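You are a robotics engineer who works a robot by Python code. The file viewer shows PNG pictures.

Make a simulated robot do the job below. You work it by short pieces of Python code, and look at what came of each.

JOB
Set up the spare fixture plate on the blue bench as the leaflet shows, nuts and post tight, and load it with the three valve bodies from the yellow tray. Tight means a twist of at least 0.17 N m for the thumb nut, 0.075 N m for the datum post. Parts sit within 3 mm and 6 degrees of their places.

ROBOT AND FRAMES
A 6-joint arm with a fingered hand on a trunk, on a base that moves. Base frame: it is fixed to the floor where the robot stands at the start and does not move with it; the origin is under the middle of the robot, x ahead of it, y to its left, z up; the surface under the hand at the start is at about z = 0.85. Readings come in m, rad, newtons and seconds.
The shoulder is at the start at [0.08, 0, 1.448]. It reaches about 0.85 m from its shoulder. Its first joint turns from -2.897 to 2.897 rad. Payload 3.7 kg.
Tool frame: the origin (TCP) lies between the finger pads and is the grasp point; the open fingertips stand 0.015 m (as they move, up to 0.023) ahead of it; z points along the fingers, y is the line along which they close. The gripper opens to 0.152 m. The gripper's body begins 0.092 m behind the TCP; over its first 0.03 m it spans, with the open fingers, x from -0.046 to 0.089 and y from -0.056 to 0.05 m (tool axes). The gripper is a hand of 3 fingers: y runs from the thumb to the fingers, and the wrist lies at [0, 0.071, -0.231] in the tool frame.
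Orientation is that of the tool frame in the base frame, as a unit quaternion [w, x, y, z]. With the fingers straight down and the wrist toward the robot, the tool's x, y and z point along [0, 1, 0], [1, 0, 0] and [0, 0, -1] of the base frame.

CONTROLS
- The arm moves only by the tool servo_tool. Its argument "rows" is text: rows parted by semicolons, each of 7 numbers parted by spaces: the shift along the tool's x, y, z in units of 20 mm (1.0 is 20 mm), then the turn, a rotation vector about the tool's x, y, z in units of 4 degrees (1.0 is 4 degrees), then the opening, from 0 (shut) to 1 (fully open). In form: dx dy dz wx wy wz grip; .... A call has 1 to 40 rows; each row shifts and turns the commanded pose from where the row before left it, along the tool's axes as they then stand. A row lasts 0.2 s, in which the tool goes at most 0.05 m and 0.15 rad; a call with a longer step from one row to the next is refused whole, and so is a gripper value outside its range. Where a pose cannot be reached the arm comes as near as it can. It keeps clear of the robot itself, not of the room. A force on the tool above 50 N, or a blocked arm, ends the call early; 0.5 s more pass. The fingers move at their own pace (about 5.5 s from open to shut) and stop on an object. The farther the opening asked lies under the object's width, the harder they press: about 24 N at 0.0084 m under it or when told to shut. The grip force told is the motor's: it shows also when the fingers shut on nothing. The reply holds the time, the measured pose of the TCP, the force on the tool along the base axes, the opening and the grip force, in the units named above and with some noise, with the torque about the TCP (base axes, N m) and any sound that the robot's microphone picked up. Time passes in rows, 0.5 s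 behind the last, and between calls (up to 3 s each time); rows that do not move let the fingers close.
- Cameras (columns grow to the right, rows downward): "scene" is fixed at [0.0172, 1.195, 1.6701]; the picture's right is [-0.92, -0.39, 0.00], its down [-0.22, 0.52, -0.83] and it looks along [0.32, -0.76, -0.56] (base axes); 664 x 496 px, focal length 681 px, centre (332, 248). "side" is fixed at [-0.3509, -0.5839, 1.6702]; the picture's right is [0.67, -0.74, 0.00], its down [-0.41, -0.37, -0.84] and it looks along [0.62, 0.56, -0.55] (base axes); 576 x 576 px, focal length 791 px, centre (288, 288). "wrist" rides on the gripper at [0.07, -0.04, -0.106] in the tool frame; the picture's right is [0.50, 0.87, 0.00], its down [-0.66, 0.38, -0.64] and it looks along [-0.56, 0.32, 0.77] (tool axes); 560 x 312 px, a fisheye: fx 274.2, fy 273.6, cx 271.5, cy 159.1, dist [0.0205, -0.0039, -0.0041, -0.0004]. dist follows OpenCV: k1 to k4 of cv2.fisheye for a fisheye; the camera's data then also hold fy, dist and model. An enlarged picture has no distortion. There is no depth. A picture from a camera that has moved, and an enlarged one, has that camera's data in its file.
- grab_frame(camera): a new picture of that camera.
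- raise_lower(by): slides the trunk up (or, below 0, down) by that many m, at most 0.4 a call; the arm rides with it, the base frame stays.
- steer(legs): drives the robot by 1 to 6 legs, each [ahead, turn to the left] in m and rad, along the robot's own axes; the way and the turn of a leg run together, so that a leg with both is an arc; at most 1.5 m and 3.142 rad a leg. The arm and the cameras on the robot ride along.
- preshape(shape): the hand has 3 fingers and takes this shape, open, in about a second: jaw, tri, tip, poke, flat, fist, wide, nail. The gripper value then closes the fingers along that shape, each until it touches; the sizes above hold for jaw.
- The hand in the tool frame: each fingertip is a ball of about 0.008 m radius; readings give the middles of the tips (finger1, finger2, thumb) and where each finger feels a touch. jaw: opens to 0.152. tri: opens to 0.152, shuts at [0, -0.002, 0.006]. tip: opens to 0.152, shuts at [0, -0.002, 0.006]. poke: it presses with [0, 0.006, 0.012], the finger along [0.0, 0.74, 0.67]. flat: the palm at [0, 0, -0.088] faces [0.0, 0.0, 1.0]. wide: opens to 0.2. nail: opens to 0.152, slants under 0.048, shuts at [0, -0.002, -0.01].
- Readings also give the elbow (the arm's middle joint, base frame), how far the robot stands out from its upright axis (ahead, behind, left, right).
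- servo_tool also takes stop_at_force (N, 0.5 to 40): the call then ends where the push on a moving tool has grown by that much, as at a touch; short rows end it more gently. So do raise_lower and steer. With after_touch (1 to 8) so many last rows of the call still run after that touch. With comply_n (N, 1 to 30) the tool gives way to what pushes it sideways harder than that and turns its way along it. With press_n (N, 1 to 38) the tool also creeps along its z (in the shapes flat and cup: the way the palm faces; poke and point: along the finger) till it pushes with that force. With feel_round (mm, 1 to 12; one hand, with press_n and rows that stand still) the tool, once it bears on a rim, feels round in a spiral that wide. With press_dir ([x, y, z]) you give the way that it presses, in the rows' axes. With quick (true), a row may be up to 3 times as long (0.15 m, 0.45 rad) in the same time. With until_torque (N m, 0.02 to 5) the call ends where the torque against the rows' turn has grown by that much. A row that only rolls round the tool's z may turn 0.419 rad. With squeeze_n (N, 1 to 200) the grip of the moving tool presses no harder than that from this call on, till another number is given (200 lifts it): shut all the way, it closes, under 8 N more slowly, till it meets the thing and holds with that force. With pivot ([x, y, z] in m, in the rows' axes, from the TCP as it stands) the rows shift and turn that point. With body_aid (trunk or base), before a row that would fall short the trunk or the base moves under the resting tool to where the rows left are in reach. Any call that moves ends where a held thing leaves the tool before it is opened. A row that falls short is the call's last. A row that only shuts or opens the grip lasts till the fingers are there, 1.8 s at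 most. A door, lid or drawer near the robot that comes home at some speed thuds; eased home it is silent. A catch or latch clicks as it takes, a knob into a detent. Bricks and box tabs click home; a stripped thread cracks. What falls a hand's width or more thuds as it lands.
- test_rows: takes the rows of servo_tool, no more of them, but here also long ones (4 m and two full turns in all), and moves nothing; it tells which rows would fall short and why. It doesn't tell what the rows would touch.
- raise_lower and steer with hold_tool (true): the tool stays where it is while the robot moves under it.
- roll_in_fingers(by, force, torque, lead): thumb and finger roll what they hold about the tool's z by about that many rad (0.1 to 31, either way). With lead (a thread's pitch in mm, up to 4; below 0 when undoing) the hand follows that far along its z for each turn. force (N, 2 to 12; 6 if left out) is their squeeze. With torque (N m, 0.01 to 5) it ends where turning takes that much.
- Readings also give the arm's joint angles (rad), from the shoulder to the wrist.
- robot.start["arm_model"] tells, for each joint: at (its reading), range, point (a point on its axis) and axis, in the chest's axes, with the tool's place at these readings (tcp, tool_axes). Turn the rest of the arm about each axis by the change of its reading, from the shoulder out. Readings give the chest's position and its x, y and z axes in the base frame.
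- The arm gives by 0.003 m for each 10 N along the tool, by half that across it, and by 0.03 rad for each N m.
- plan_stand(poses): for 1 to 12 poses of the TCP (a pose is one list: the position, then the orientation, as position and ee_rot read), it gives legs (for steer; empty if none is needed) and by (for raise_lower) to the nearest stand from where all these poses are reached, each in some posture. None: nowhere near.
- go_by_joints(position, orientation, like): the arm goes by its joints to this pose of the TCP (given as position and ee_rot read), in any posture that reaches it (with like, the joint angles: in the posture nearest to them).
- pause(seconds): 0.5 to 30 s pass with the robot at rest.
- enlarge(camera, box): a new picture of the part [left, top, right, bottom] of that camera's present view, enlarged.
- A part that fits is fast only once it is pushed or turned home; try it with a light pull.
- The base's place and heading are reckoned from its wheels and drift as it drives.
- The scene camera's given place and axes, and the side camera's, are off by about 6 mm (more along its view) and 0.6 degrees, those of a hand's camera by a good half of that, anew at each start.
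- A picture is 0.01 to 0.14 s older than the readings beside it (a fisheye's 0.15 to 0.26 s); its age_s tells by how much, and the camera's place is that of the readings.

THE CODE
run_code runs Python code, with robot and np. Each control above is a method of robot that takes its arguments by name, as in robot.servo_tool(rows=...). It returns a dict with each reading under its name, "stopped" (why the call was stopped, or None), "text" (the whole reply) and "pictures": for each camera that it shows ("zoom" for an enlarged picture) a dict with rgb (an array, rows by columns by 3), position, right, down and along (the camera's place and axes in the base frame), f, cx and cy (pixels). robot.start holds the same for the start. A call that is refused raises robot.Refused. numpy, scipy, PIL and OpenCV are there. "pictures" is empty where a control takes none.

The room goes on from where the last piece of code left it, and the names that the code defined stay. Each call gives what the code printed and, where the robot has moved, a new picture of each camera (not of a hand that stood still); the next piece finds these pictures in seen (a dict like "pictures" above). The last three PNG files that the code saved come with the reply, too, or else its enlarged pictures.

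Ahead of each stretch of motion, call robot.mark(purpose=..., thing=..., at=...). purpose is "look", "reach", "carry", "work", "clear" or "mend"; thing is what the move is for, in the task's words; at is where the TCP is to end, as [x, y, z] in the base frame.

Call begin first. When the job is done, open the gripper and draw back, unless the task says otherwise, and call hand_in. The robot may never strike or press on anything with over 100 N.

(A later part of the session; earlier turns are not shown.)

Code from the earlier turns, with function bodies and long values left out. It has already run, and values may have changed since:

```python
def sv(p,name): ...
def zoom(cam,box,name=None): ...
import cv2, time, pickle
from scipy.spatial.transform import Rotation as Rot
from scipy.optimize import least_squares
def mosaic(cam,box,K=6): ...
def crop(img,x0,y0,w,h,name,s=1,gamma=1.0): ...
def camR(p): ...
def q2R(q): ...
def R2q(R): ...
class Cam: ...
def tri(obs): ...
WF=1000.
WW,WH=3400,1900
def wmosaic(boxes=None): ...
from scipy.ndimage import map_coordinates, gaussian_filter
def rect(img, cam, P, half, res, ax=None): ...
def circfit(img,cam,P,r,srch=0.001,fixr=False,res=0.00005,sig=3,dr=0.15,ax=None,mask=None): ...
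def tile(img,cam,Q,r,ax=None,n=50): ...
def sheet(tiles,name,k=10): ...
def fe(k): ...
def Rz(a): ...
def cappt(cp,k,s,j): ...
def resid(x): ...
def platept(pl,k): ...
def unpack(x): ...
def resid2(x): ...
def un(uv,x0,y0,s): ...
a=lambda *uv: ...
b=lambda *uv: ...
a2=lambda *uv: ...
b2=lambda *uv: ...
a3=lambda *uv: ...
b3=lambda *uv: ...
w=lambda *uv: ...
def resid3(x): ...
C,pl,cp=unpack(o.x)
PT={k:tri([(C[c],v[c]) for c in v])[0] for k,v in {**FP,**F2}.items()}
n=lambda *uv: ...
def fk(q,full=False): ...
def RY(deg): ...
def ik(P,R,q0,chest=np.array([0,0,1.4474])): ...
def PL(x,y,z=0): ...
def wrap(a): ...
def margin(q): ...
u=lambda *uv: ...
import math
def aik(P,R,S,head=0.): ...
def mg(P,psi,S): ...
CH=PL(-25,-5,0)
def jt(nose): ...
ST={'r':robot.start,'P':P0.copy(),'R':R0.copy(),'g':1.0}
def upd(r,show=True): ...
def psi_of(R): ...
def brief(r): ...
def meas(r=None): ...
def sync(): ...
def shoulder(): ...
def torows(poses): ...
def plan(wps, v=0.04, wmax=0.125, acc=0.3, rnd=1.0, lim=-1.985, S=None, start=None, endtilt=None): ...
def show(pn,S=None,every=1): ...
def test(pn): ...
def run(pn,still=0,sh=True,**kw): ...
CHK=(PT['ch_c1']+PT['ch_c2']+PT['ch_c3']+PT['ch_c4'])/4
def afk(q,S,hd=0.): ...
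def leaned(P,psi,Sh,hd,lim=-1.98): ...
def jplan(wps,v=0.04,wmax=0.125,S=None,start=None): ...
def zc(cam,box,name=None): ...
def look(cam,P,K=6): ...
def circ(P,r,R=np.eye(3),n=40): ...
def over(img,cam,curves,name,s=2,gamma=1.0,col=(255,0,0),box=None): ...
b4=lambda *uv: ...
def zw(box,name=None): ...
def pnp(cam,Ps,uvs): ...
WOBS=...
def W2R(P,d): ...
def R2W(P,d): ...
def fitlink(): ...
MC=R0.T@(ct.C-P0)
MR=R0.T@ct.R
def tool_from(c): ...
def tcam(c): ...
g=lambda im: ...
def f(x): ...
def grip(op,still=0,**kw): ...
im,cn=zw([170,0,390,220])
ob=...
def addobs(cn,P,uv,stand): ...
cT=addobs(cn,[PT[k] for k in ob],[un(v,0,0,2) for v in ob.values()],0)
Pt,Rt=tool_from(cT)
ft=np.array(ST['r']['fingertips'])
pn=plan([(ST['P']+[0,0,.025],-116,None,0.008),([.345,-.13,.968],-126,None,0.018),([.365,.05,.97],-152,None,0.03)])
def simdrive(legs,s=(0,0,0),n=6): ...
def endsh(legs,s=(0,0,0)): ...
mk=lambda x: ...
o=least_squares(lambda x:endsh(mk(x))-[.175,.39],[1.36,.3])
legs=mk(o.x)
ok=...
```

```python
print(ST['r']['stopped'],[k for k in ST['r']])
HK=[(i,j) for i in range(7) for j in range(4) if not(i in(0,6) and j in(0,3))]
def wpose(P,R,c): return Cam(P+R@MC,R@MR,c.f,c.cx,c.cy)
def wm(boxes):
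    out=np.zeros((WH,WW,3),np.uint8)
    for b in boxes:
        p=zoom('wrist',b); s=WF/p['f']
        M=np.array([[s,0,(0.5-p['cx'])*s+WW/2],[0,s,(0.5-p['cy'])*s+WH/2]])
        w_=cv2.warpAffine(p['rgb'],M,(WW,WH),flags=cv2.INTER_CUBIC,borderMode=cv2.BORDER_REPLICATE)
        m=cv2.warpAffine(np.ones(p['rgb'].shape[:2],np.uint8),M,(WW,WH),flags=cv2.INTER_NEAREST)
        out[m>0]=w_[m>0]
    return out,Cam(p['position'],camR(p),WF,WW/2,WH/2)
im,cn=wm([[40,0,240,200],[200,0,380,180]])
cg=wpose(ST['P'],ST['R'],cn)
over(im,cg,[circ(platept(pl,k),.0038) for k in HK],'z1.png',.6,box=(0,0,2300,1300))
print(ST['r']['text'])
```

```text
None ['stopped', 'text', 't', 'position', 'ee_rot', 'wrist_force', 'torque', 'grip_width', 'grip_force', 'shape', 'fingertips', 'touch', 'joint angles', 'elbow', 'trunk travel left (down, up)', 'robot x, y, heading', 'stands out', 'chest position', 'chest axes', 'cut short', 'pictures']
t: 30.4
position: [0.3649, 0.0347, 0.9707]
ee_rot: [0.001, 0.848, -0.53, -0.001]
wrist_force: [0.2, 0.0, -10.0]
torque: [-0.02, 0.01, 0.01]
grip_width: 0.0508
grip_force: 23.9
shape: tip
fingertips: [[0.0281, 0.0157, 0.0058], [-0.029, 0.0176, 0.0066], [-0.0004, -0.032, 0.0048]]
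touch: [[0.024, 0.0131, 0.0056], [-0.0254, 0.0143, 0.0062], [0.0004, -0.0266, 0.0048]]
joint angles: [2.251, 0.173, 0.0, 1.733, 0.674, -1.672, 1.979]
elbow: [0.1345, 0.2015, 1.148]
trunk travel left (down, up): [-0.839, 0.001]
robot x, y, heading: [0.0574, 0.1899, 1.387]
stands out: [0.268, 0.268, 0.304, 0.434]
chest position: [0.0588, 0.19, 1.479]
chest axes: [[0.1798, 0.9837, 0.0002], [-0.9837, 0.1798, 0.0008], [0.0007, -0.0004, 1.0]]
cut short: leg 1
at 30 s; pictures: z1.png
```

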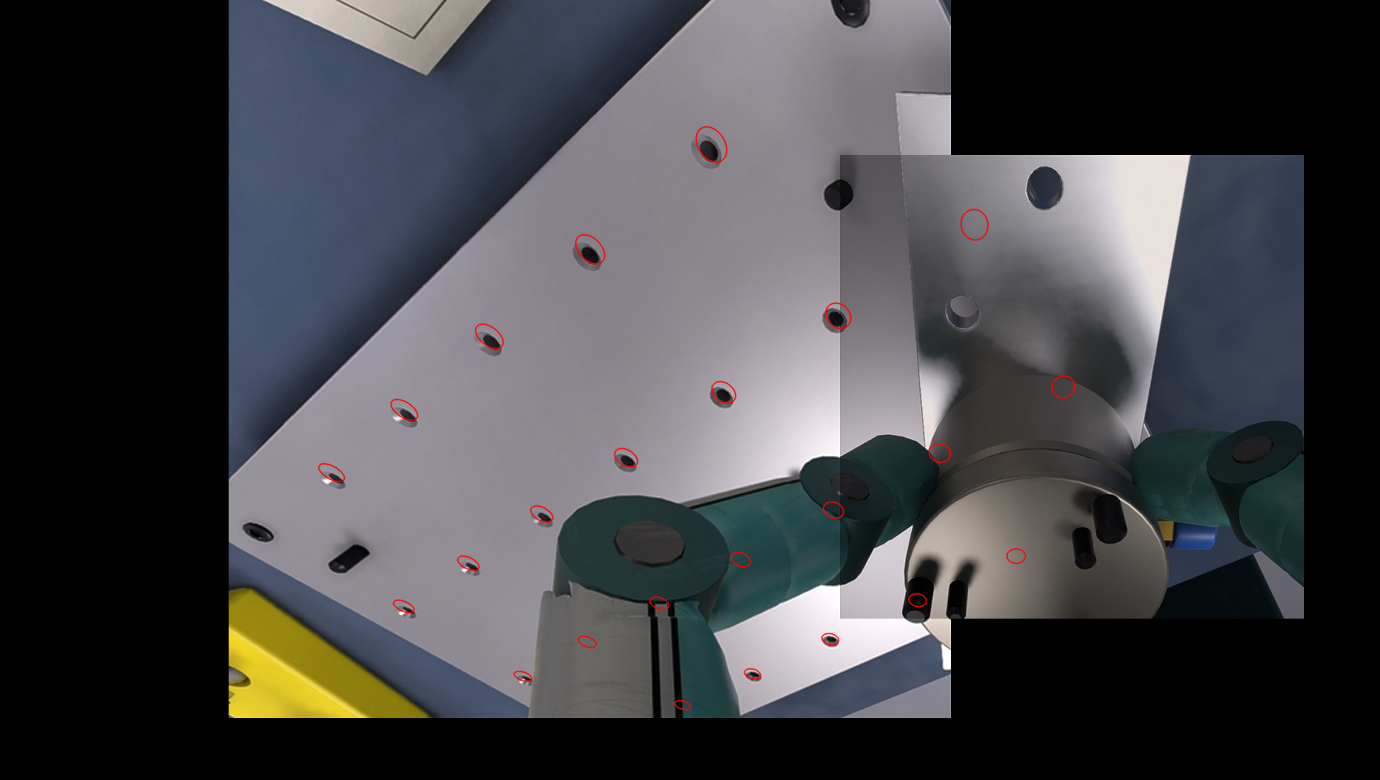

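```python
def holes_pnp(im,cg,keys=None,srch=.002,name=None,extra=[]):
    c=cg
    for it in range(2):
        Ps=[];uv=[];ks=[];tl=[]
        for k in (keys or HK):
            P=platept(pl,k);u_=c.proj(P)
            if (P-c.C)@c.R[:,2]<.02 or not(25<u_[0]<im.shape[1]-25 and 25<u_[1]<im.shape[0]-25): continue
            t=rect(im,c,P,.007,.0005).astype(float);ring=np.r_[t[0],t[-1],t[:,0],t[:,-1]]
            if ring.mean(1).min()<45 or (ring[:,1]-ring[:,0]).max()>12 or ring.mean(1).std()>22 or t.mean(2).min()>0.6*ring.mean(): continue
            Q,r_,s_=circfit(im,c,P,.0038,srch=srch if it==0 else .0004,fixr=True,res=.0001 if it==0 else .00005,sig=2 if it==0 else 3)
            Ps.append(P);uv.append(c.proj(Q));ks.append(k);tl.append(tile(im,c,Q,.0038))
        for P,u_ in extra: Ps.append(P);uv.append(u_)
        c,o=pnp(c,Ps,uv)
    e=np.linalg.norm(o.fun.reshape(-1,2),axis=1);ok=e<max(1.5,2.5*np.median(e))
    c,o=pnp(c,np.array(Ps)[ok],np.array(uv)[ok])
    print('holes',ok.sum(),'of',len(ok),'rms %.2f'%np.sqrt(np.mean(o.fun**2)))
    if name: sheet(tl,name)
    return c
ST['dr']=(0.,np.zeros(3))
def rawmeas(): return np.array(ST['r']['position'],float),q2R(ST['r']['ee_rot'])
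def meas(r=None):
    p,R=rawmeas();th,t=ST['dr'];return Rz(th)@p+t,Rz(th)@R
def shoulder():
    r=ST['r'];ax=np.array(r['chest axes'])[0];th,t=ST['dr']
    return Rz(th)@(np.array(r['chest position'])+0.08*ax)+t,math.atan2(ax[1],ax[0])+th
def setdrift(Pt,Rt):
    p,R=rawmeas();th=np.radians(psi_of(Rt)-psi_of(R));th=wrap(th);t=Pt-Rz(th)@p;t[2]=0;ST['dr']=(th,t);print('drift',th,t,'shoulder',shoulder())
def brief(r):
    p,R=meas()
    skip=('position','ee_rot','shape','elbow','trunk travel','stands out','chest','robot x')
    return 'pos %s psi %.2f tilt %s | '%(p,psi_of(R),np.round(np.degrees(R[:2,2]),2))+' | '.join(l for l in r['text'].split('\n') if not l.startswith(skip))+' | trunk %.4f'%r['chest position'][2]
def rep(c):
    Pt,Rt=tool_from(c);Pm,Rm=meas()
    print('TRUE',Pt,'psi %.2f'%psi_of(Rt),'tilt',np.degrees(Rt[:2,2]).round(2),'true-read',((Pt-Pm)*1000).round(2),'%.2f'%(psi_of(Rt)-psi_of(Rm)),'true-cmd',((Pt-ST['P'])*1000).round(2),'%.2f'%(psi_of(Rt)-psi_of(ST['R'])))
    return Pt,Rt
Pt,Rt=rep(holes_pnp(im,cg));setdrift(Pt,Rt)
Sh,hd=shoulder();bs=(Sh[0]-.08*math.cos(hd),Sh[1]-.08*math.sin(hd),hd);print(bs)
mk=lambda x:[[x[0],0],[x[1],0.26-hd]]
o=least_squares(lambda x:endsh(mk(x),bs)-[.175,.39],[.15,.04]);legs=mk(o.x);print(legs)
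if 0.1<legs[0][0]<0.17: r=upd(robot.steer(legs=[[float(legs[0][0]),0.0]]),'full')
```

```text
holes 11 of 12 rms 0.09
TRUE [0.3656 0.0487 0.9698] psi -152.42 tilt [-0.26 -0.05] true-read [ 0.67 14.02 -0.94] 1.59 true-cmd [ 0.57 -1.28 -0.24] -0.42
drift 0.027756221806981785 [0.0018 0.0039 0.    ] shoulder (array([0.0675, 0.2745, 1.479 ]), np.float64(1.4177688414804068))
(np.float64(0.05527628063485929), np.float64(0.19546923970070612), np.float64(1.4177688414804068))
[[np.float64(0.1548346576812673), 0], [np.float64(0.029783055971260797), np.float64(-1.1577688414804068)]]
t: 32.4
position: [0.3939, 0.1889, 0.9714]
ee_rot: [0.001, 0.849, -0.529, -0.001]
wrist_force: [-0.3, 0.3, -8.9]
torque: [0.0, -0.03, 0.01]
grip_width: 0.0507
grip_force: 24.2
shape: tip
fingertips: [[0.0281, 0.0157, 0.0058], [-0.029, 0.0176, 0.0066], [-0.0004, -0.032, 0.0048]]
touch: [[0.0243, 0.0137, 0.0064], [-0.0255, 0.0147, 0.0061], [0.0004, -0.0265, 0.0048]]
joint angles: [2.251, 0.173, 0.0, 1.733, 0.674, -1.672, 1.979]
elbow: [0.162, 0.3502, 1.149]
trunk travel left (down, up): [-0.839, 0.001]
robot x, y, heading: [0.0869, 0.3415, 1.39]
stands out: [0.268, 0.268, 0.304, 0.434]
chest position: [0.0869, 0.3452, 1.478]
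chest axes: [[0.1785, 0.9839, -0.0006], [-0.9839, 0.1785, 0.0008], [0.0009, 0.0005, 1.0]]
at 32 s; pictures: scene, wrist, side
```

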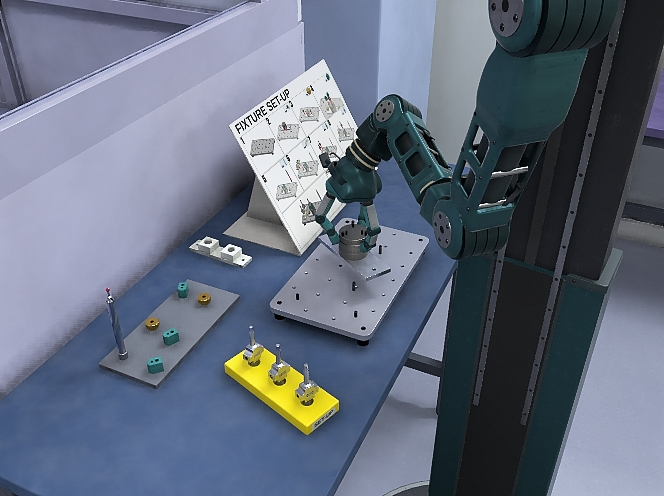

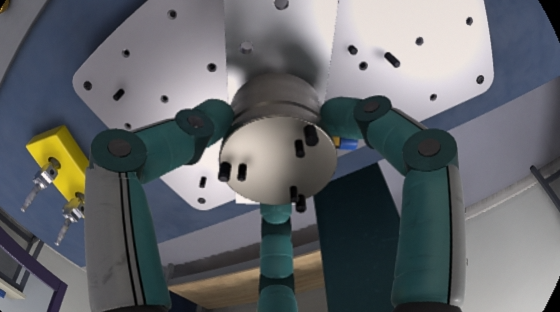

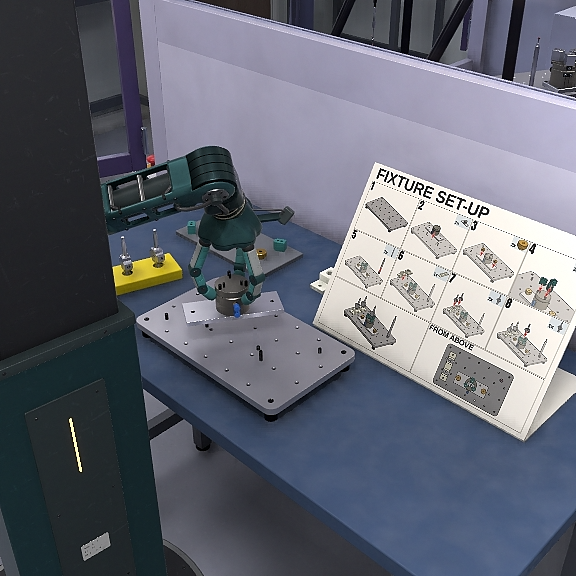

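```python
r=upd(robot.steer(legs=[[float(legs[1][0]),float(legs[1][1])]],hold_tool=True),'full')
sync()
BX=[[40,0,240,200],[310,0,510,200],[190,0,370,180]]
im,cn=wm(BX)
c=holes_pnp(im,wpose(*meas(),cn),srch=.008,name='z2.png')
over(im,c,[circ(platept(pl,k),.0038) for k in HK],'z1.png',.45,box=(0,0,3400,1400))
Pt,Rt=rep(c)
```

```text
t: 42.8
position: [0.3971, 0.1942, 0.9701]
ee_rot: [0.0, 0.854, -0.521, -0.005]
wrist_force: [0.2, -0.3, -9.2]
torque: [0.0, -0.01, 0.01]
grip_width: 0.0507
grip_force: 23.7
shape: tip
fingertips: [[0.0281, 0.0157, 0.0058], [-0.029, 0.0176, 0.0066], [-0.0004, -0.032, 0.0048]]
touch: [[0.0237, 0.014, 0.0064], [-0.0246, 0.0146, 0.0056], [-0.0004, -0.0265, 0.0052]]
joint angles: [1.229, -0.058, 0.0, 2.014, 0.707, -1.792, 1.92]
elbow: [0.1914, 0.3731, 1.1377]
trunk travel left (down, up): [-0.839, 0.001]
robot x, y, heading: [0.1035, 0.3671, 0.256]
stands out: [0.317, 0.268, 0.304, 0.325]
chest position: [0.1057, 0.364, 1.4783]
chest axes: [[0.9669, 0.2551, -0.0004], [-0.2551, 0.9669, 0.0006], [0.0006, -0.0005, 1.0]]
Traceback (most recent call last):
  File "code34", line 14, in holes_pnp
    c,o=pnp(c,Ps,uv)
        ~~~^^^^^^^^^
  File "code26", line 9, in pnp
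    o=least_squares(lambda d:(cam.adj(d).proj(np.array(Ps))-np.array(uvs)).ravel(),np.zeros(6),x_scale=.001,loss='soft_l1')
  File "code26", line 9, in <lambda>
    o=least_squares(lambda d:(cam.adj(d).proj(np.array(Ps))-np.array(uvs)).ravel(),np.zeros(6),x_scale=.001,loss='soft_l1')
                              ~~~~~~~~~~~~~~~^^^^^^^^^^^^^^
  File "code9", line 11, in proj
    q=(np.asarray(P,float)-s.C)@s.R
       ~~~~~~~~~~~~~~~~~~~^~~~
ValueError: operands could not be broadcast together with shapes (0,) (3,)
at 43 s; pictures: scene, wrist, side, 111_zoom.png, 112_zoom.png, 113_zoom.png
```

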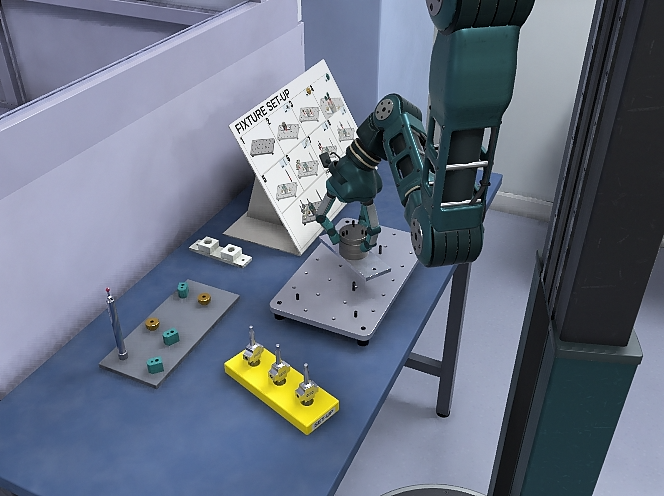

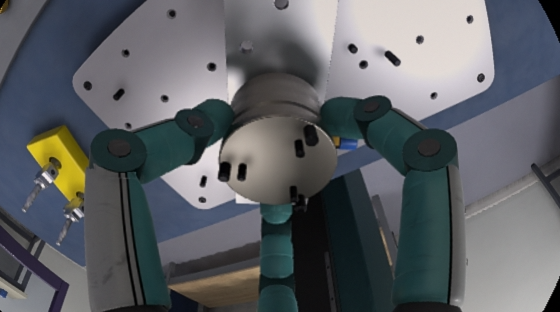

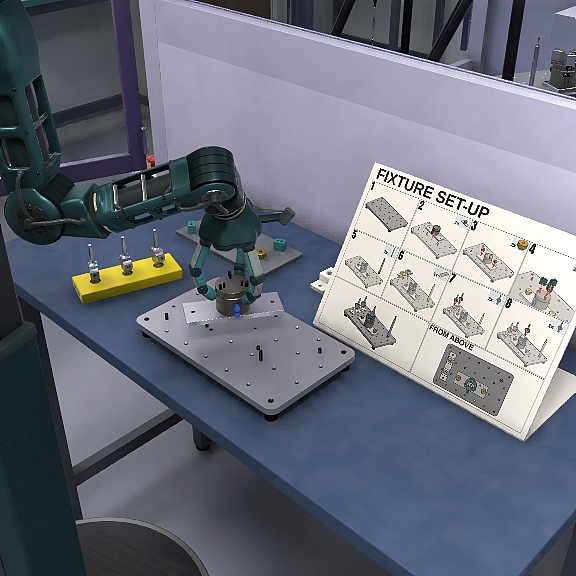

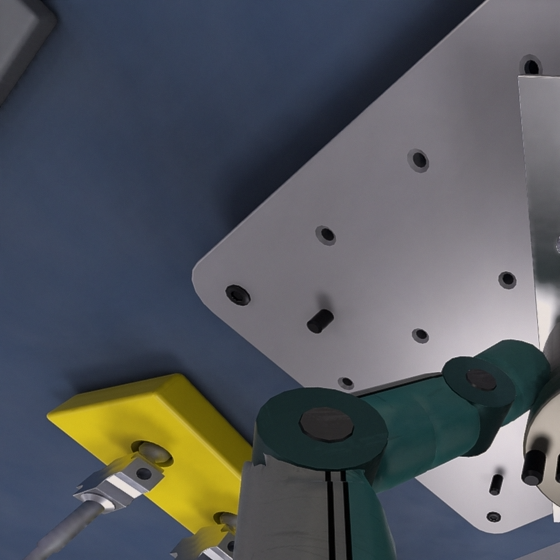

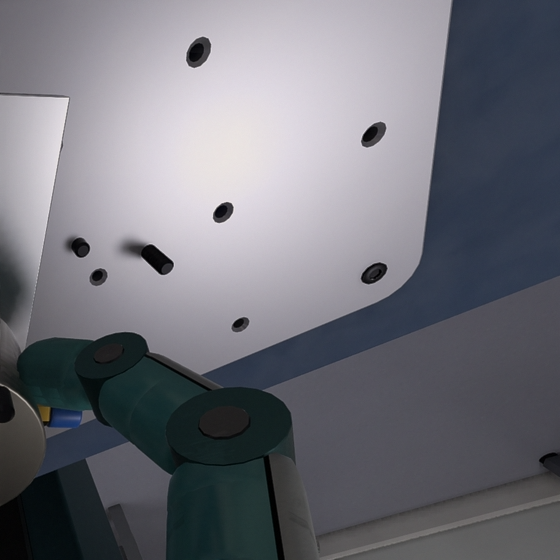

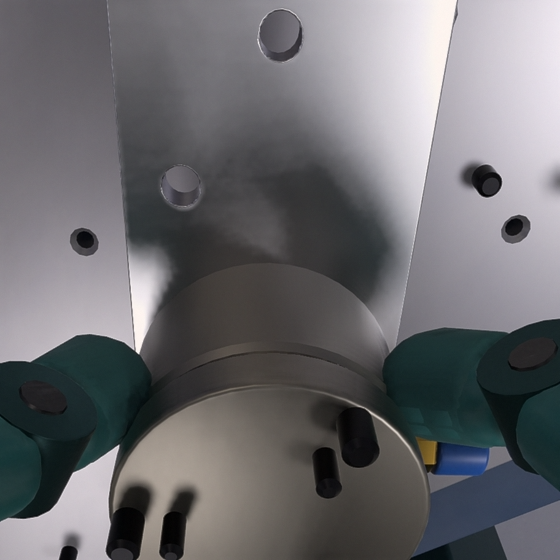

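```python
def coarse(im,P,R,cn,rng=.015,yaws=(-2,-1,0,1,2)):
    I=cv2.resize(im,None,fx=.5,fy=.5,interpolation=cv2.INTER_AREA).astype(np.float32)
    L=np.log(I.mean(2)+20);D=np.clip(gaussian_filter(L,14)-gaussian_filter(L,4),0,.4)
    HP=np.array([platept(pl,k) for k in HK]);best=None
    for y in yaws:
        for dx in np.arange(-rng,rng+1e-6,.001):
            for dy in np.arange(-rng,rng+1e-6,.001):
                c=wpose(P+[dx,dy,0],Rz(np.radians(y))@R,cn);uv=c.proj(HP)/2
                s=map_coordinates(D,[uv[:,1],uv[:,0]],order=1).sum()
                if best is None or s>best[0]: best=(s,c,dx,dy,y)
    print('coarse',best[0],best[2:]);return best[1]
c=holes_pnp(im,coarse(im,*meas(),cn),name='z2.png')
over(im,c,[circ(platept(pl,k),.0038) for k in HK],'z1.png',.45,box=(0,0,3400,1400))
Pt,Rt=rep(c);setdrift(Pt,Rt)
q=ST['r']['joint angles'];Sh,hd=shoulder();p_,R_=afk(q,Sh,hd);print('fk',p_,psi_of(R_))
# chuck model (origin: top of base plate; x toward pin A; y along plate)
CM={'h2':[0,-66,0],'h1':[0,66,0],'h3':[17,-42,0],'c1':[-28,80,0],'c2':[28,80,0],'c3':[28,-80,0],'c4':[-28,-80,0]}
for nm,an in (('a',0),('b',120),('c',-120)):
    CM['pin'+nm]=[16.5*math.cos(np.radians(an)),16.5*math.sin(np.radians(an)),54];CM['pin'+nm.upper()]=[24.5*math.cos(np.radians(an)),24.5*math.sin(np.radians(an)),54]
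CM={k:np.array(v)/1000 for k,v in CM.items()}
def objfit(obs,P,R,model,prior=None):
    def f(x):
        Rr=Rot.from_rotvec(x[3:]).as_matrix()@R
        e=np.concatenate([c.proj(P+x[:3]+Rr@model[k])-uv for c,k,uv in obs])
        return e if prior is None else np.r_[e,x/prior]
    o=least_squares(f,np.zeros(6),x_scale=.001,loss='soft_l1');Rr=Rot.from_rotvec(o.x[3:]).as_matrix()@R
    print('obj',P+o.x[:3],'yaw %.2f'%np.degrees(math.atan2(Rr[1,0],Rr[0,0])),'tilt',np.degrees(Rr[:2,2]).round(2),'res',np.round(o.fun,1))
    return P+o.x[:3],Rr
Pc,Rc=objfit([(cT,k.replace('ch_',''),un(v,0,0,2)) for k,v in ob.items()],CHK,Rz(np.radians(92.6)),CM)
Pt0,Rt0=tool_from(cT);HP_,HR_=Rt0.T@(Pc-Pt0),Rt0.T@Rc
im2,c2=zw([170,0,390,220]);c2=wpose(Pt,Rt,c2)
Pc,Rc=Pt+Rt@HP_,Rt@HR_
over(im2,c2,[Pc+Rc@v for v in CM.values()]+[circ(Pc+Rc@CM[k],.00345,Rc) for k in('h2','h3')],'z3.png',2,.7)
```

```text
coarse 5.322566 (np.float64(-0.0049999999999999906), np.float64(-0.0049999999999999906), -2)
holes 8 of 8 rms 0.10
TRUE [0.389  0.2033 0.97  ] psi -152.67 tilt [-0.48  0.11] true-read [-4.31 -5.74 -0.1 ] -1.49 true-cmd [-4.31 -5.74 -0.1 ] -1.49
drift 0.001837119133293541 [-0.0077  0.0084  0.    ] shoulder (array([0.1746, 0.3931, 1.4783]), np.float64(0.25979198648461455))
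fk [0.3889 0.2029 0.9704] -152.78216696142528
obj [ 0.3405 -0.1441  0.8577] yaw 92.68 tilt [-0.04  0.05] res [-1.  -0.5 -0.1  0.1 -0.   0.1  0.7 -0.1  0.1 -0.2  0.1  0.6  0.5  0.1 -0.4  0.1 -0.1 -0.4  0.1  0.1]
at 43 s; pictures: z2.png, z1.png, z3.png
```

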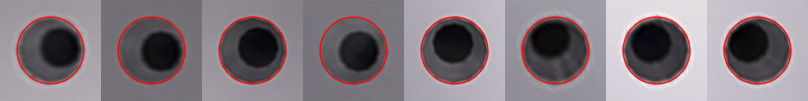

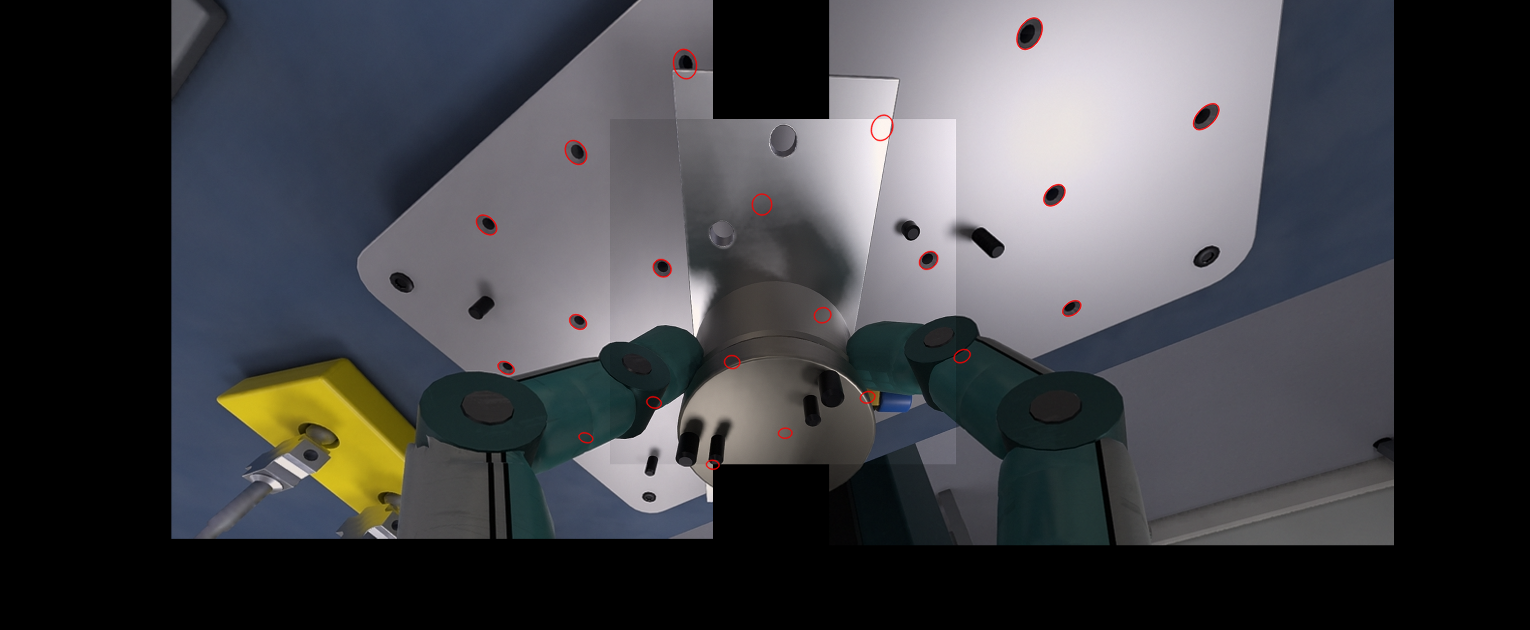

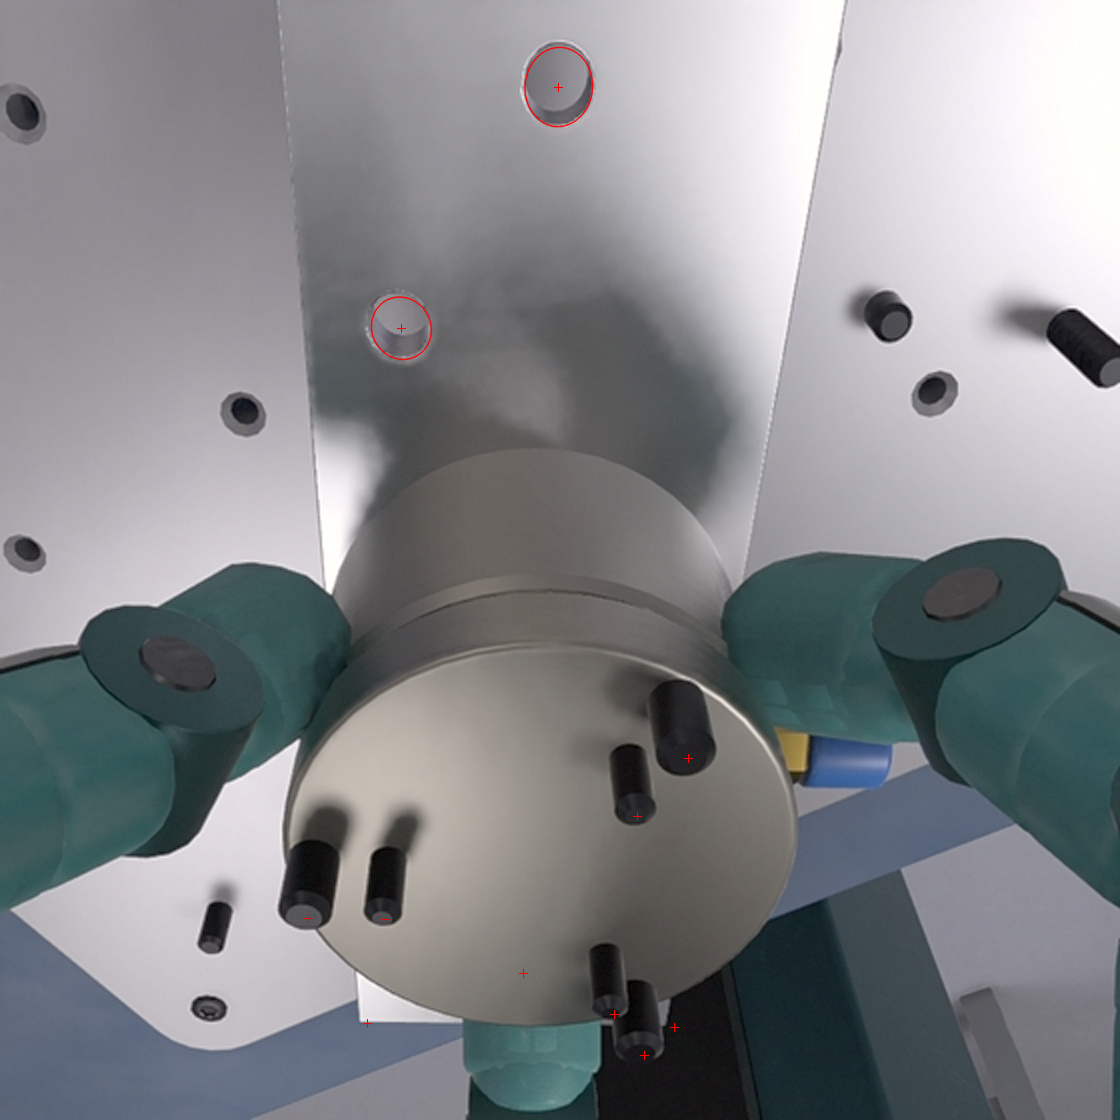

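```python
ob={'pinA':(306,915),'pina':(382,916),'pinC':(685,755),'pinc':(633,813),'pinB':(639,1052),'pinb':(610,1009),'h3':(398,325),'h2':(557,85),'c1':(668,1025),'c2':(361,1021)}
Pc,Rc=objfit([(c2,k,un(v,0,0,2)) for k,v in ob.items()],Pc,Rc,CM)
HP_,HR_=Rt.T@(Pc-Pt),Rt.T@Rc
ST['P'],ST['R']=Pt,Rt
RP=Rz(pl[3])
def goal(Pobj,Robj):
    R=Robj@HR_.T;P=Pobj-R@HP_;ps=psi_of(R);ps+=360*round((ST['psi']-ps)/360)
    return P,ps,Rot.from_matrix(R@RY(ps).T).as_rotvec()
P,ps,tl_=goal(PL(-25,-5,8+24),RP);print(P,ps,tl_)
pn=plan([(P+[0,0,.008],ps,None),(P,ps,None,.008)],endtilt=tl_);show(pn,every=3)
r=run(pn,still=2)
im,cn=wm(BX[:2]);c=holes_pnp(im,wpose(ST['P'],ST['R'],cn));Pt,Rt=rep(c)
im2,c2=zw([170,0,390,220]);c2=wpose(Pt,Rt,c2)
Pc,Rc=Pt+Rt@HP_,Rt@HR_
STUDS=[PL(-25,61,20),PL(-25,-71,20),PL(-8,-47,7)]
over(im2,c2,[Pc+Rc@v for v in CM.values()]+[circ(Pc+Rc@CM[k],.00345,Rc) for k in('h2','h3')]+[circ(s,.002) for s in STUDS],'z1.png',2,.7)
for k,s in zip(('h1','h2','h3'),STUDS): print(k,(Pc+Rc@(CM[k]-[0,0,.008])-s)*1000)
im3,c3=look('side',Pc);over(im3,c3,[Pc+Rc@v for v in CM.values()]+[circ(Pc+Rc@CM[k],.00345,Rc) for k in('h1','h2','h3')],'z2.png',2,.7)
im4,c4=look('scene',Pc);over(im4,c4,[Pc+Rc@v for v in CM.values()]+[circ(Pc+Rc@CM[k],.00345,Rc) for k in('h1','h2','h3')],'z3.png',2,.7)
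```

```text
obj [0.3877 0.2036 0.9344] yaw 55.60 tilt [ 0.34 -0.4 ] res [-1.1 -0.3 -0.1 -0.2  0.   0.1  0.7 -0.1  0.4 -0.4  0.   0.9  0.1  0.2 -0.2  0.2 -0.2 -0.1  0.2 -0.2]
[0.3666 0.1832 0.9496] -210.69195172660105 [-0.0005  0.0056 -0.    ]
0 [0.3886 0.203  0.9698] psi -154 tilt 0.0 g 0.000 w 0.02 (array([ 1.23, -0.06,  0.  ,  2.02,  0.7 , -1.78,  1.93]), 0.27)
3 [0.3815 0.1965 0.9658] psi -172 tilt 0.0 g 0.000 w 0.11 (array([ 1.24, -0.13,  0.  ,  2.07,  0.61, -1.59,  2.15]), 0.25)
6 [0.3739 0.1898 0.9616] psi 168 tilt 0.0 g 0.000 w 0.11 (array([ 1.22, -0.18,  0.  ,  2.1 ,  0.46, -1.4 ,  2.43]), 0.23)
9 [0.3669 0.1834 0.9563] psi 150 tilt 0.0 g 0.000 w 0.09 (array([ 1.18, -0.22,  0.  ,  2.11,  0.26, -1.25,  2.74]), 0.22)
11 [0.3666 0.1832 0.9496] psi 149 tilt 0.0 g 0.000 w 0.00 (array([ 1.18, -0.23,  0.  ,  2.09,  0.26, -1.22,  2.75]), 0.22)
pos [0.3667 0.1822 0.9495] psi 149.18 tilt [-0.47  0.13] | t: 46.1 | wrist_force: [0.7, -0.1, -8.9] | mean force: [-0.06, -0.01, -9.64] | torque: [-0.02, -0.01, -0.01] | grip_width: 0.0507 | grip_force: 24.1 | fingertips: [[0.0281, 0.0157, 0.0058], [-0.029, 0.0176, 0.0066], [-0.0004, -0.032, 0.0048]] | touch: [[0.0238, 0.0138, 0.006], [-0.0238, 0.014, 0.0062], [-0.0003, -0.027, 0.0047]] | joint angles: [1.178, -0.223, 0.0, 2.091, 0.253, -1.222, 2.754] | joints allow a turn about the tool's z of: [0.175, -1.222] | trunk 1.4783
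holes 7 of 7 rms 0.08
TRUE [0.3667 0.1833 0.9492] psi 149.37 tilt [-0.43  0.06] true-read [ 0.08  1.12 -0.28] 0.19 true-cmd [ 0.1   0.1  -0.36] 0.06
h1 [-0.0535  0.1712  3.7396]
h2 [0.0932 0.1653 3.5406]
h3 [ 0.0673  0.1853 16.543 ]
at 46 s; pictures: scene, wrist, side, z1.png, z2.png, z3.png
```

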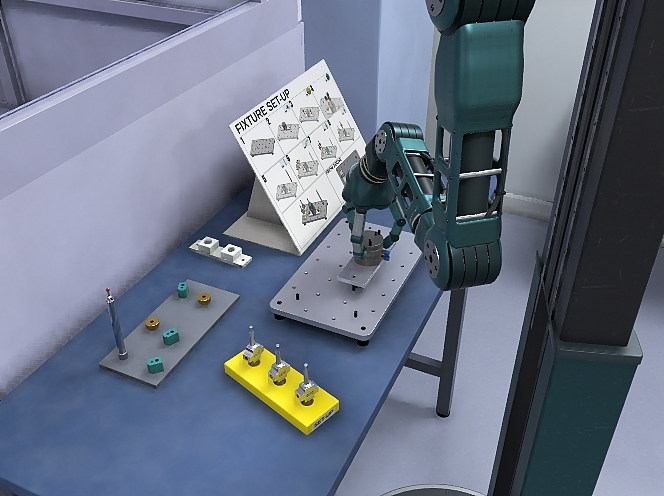

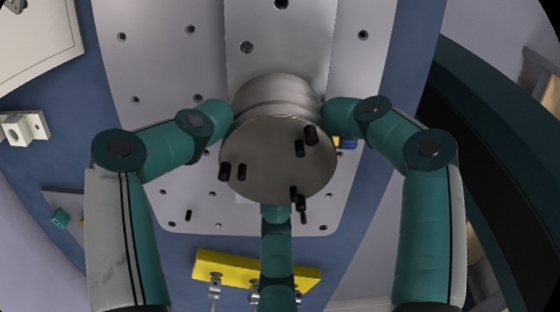

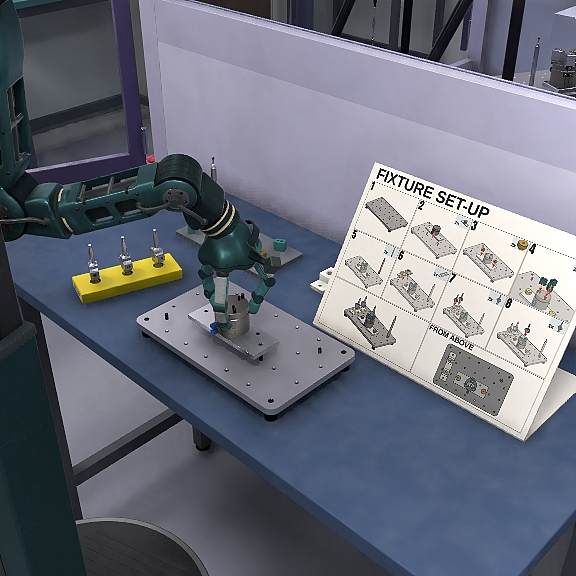

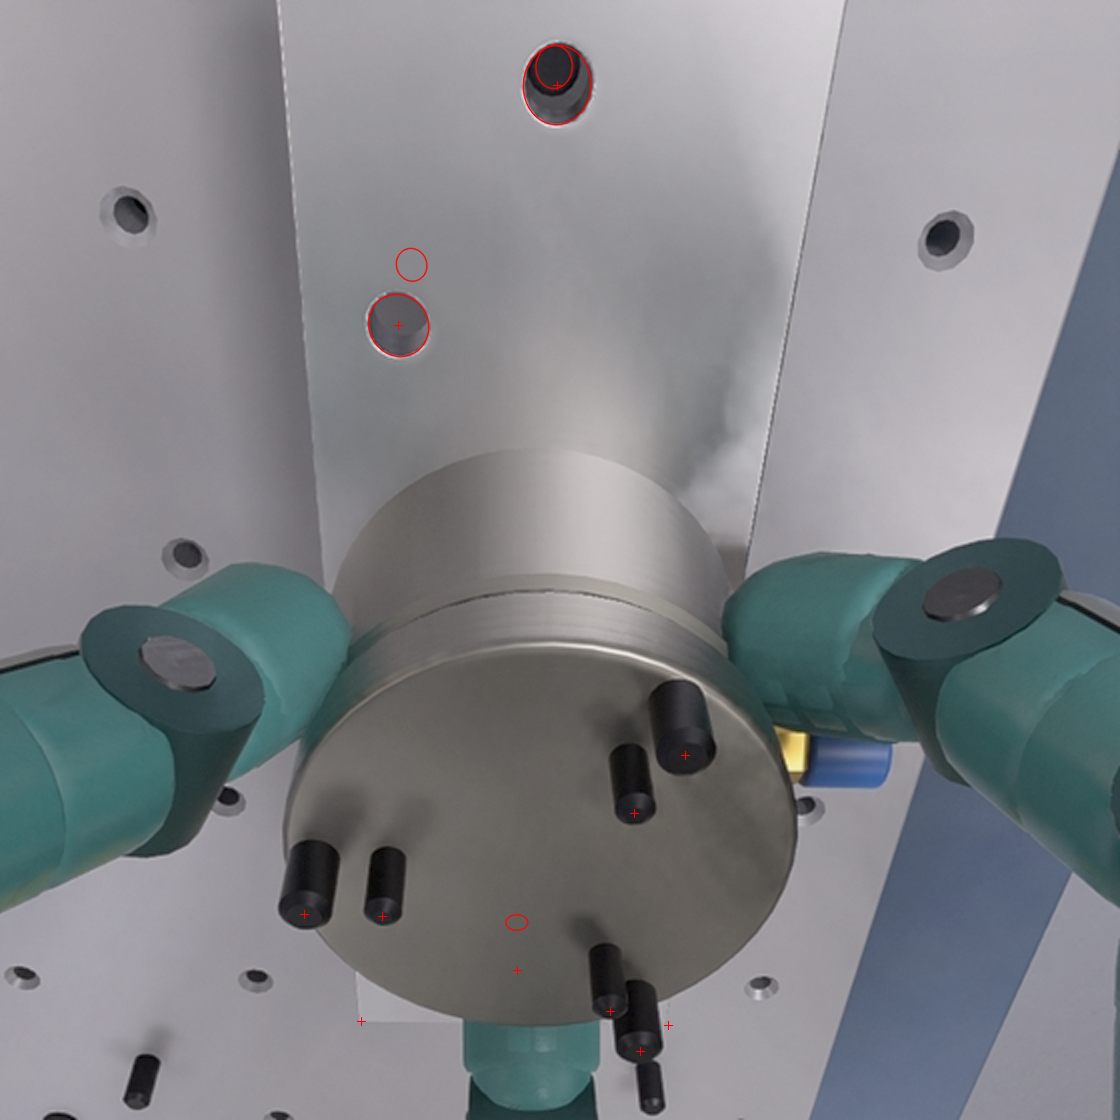

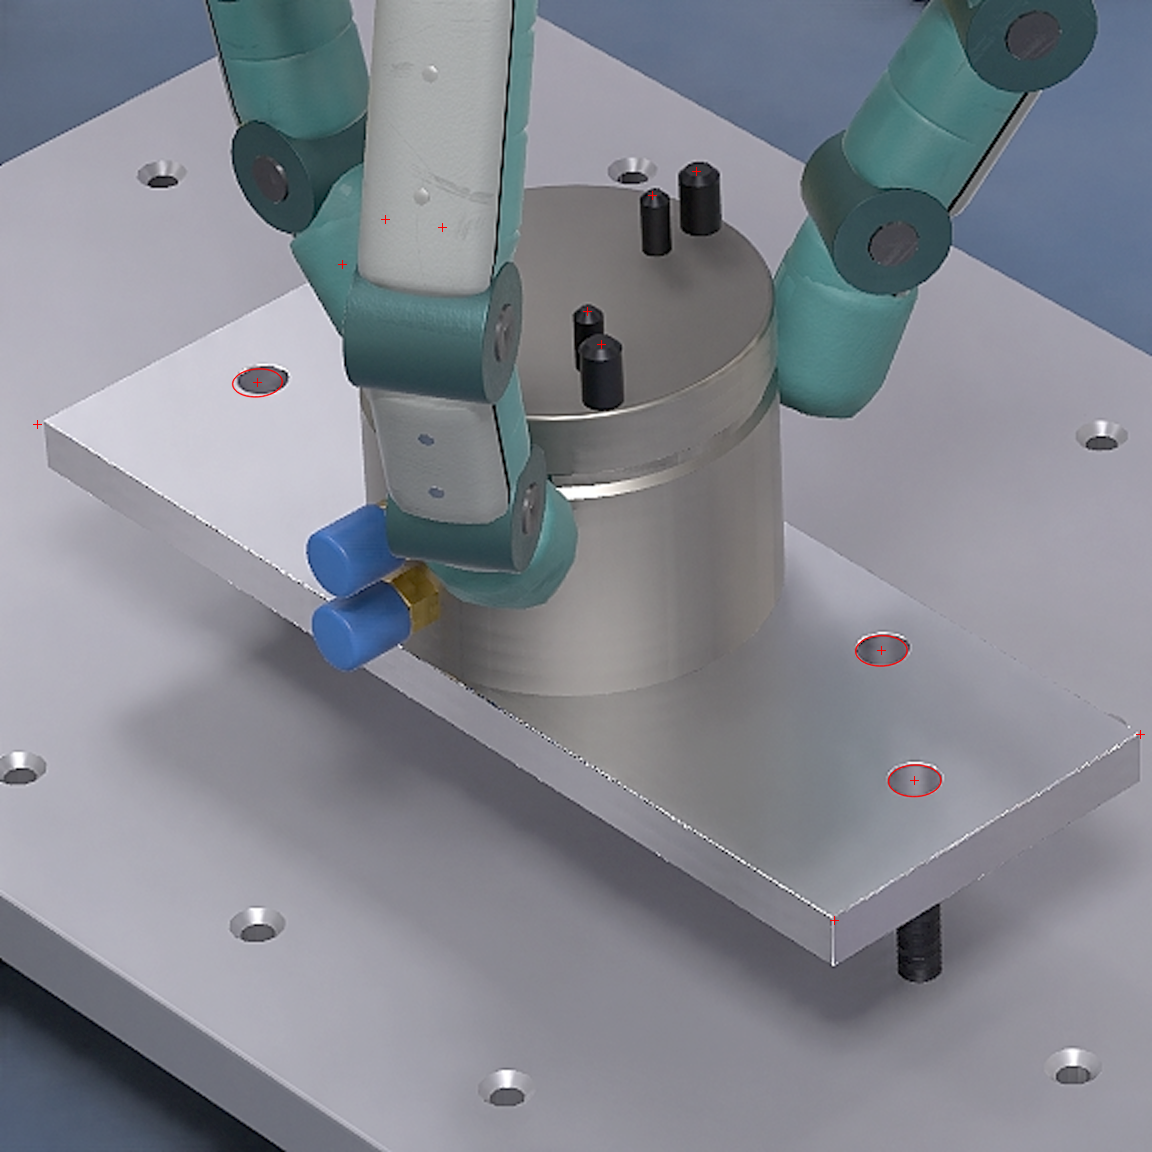

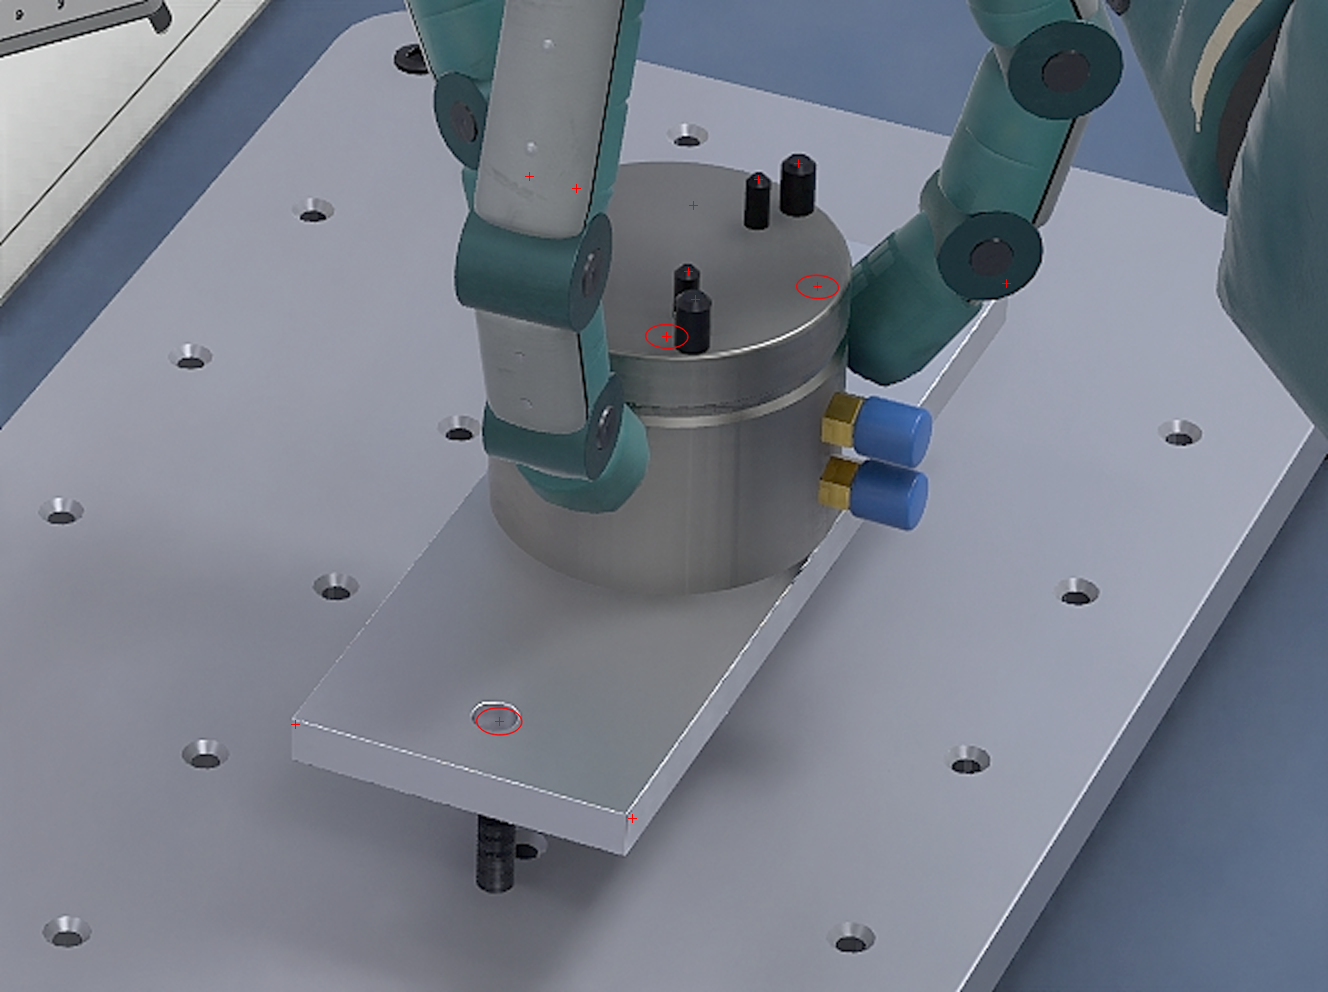

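```python
obs=[(c2,k,un(v,0,0,2)) for k,v in ob.items() if k not in('c1','c2')]
for im_,c_,ks in((im3,c3,('h1','h2','h3')),(im4,c4,('h1',))):
    for k in ks:
        Q,r_,_=circfit(im_,c_,Pc+Rc@CM[k],.0035,dr=.05);obs.append((c_,k,c_.proj(Q)));print(k,(c_.proj(Q)+.5)*2-.5,r_)
Pc,Rc=objfit(obs,Pc,Rc,CM)
for k,s in zip(('h1','h2','h3'),STUDS): print(k,(Pc+Rc@(CM[k]-[0,0,.008])-s)*1000)
HP_,HR_=Rt.T@(Pc-Pt),Rt.T@Rc
ST['P'],ST['R']=Pt,Rt
P,ps,tl_=goal(PL(-25,-5,8),RP);print(P,ps,tl_)
if np.linalg.norm((P-Pt)[:2])<.001:
    p1=plan([(P+[0,0,.0215],ps,None,.003)],endtilt=tl_,rnd=0)
    p2=plan([(P+[0,0,-.002],ps,None,.003)],endtilt=tl_,rnd=0,start=p1['poses'][-1]);p2['poses']=p1['poses']+p2['poses']
    r=run(p2,still=2,stop_at_force=13)
    cv=[PL(-25,-5,8)+RP@v for v in CM.values()]
    im3,c3=look('side',Pc);over(im3,c3,cv,'z2.png',2,.7)
    im4,c4=look('scene',Pc);over(im4,c4,cv,'z3.png',2,.7)
```

```text
h1 [262.62   379.5405] 0.003522132402376093
h2 [914.3859 779.6632] 0.0035120679450448495
h3 [882.7571 649.1143] 0.003511931950700067
h1 [494.274  716.8824] 0.0035046510584075706
obj [0.3665 0.1842 0.9138] yaw -2.71 tilt [-0.3  -0.11] res [-1.3 -0.1 -0.2 -0.   0.8  0.1  1.2 -0.1 -0.1 -0.3 -0.3  1.  -0.5 -0.3 -0.1 -0.1 -0.6 -0.1  0.   0.2 -0.2 -0.  -0.   0.8]
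h1 [0.7883 0.0748 3.9051]
h2 [0.129  0.1047 3.6213]
h3 [ 0.2448  0.0142 16.761 ]
[0.3665 0.1833 0.9255] -210.34162019714637 [-0.0009  0.0128 -0.    ]
pos [0.3652 0.1828 0.9257] psi 149.60 tilt [-0.57  0.07] | t: 48.8 | wrist_force: [1.2, 0.8, -5.9] | mean force: [1.01, 0.95, -6.42] | torque: [0.02, -0.07, 0.0] | grip_width: 0.0507 | grip_force: 24.0 | fingertips: [[0.0281, 0.0157, 0.0058], [-0.029, 0.0176, 0.0066], [-0.0004, -0.032, 0.0048]] | touch: [[0.0238, 0.0139, 0.0054], [-0.0247, 0.0131, 0.0066], [-0.0003, -0.0263, 0.0044]] | joint angles: [1.178, -0.23, 0.0, 2.005, 0.262, -1.136, 2.721] | joints allow a turn about the tool's z of: [0.175, -1.396] | trunk 1.4791
at 49 s; pictures: scene, wrist, side, z2.png, z3.png
```

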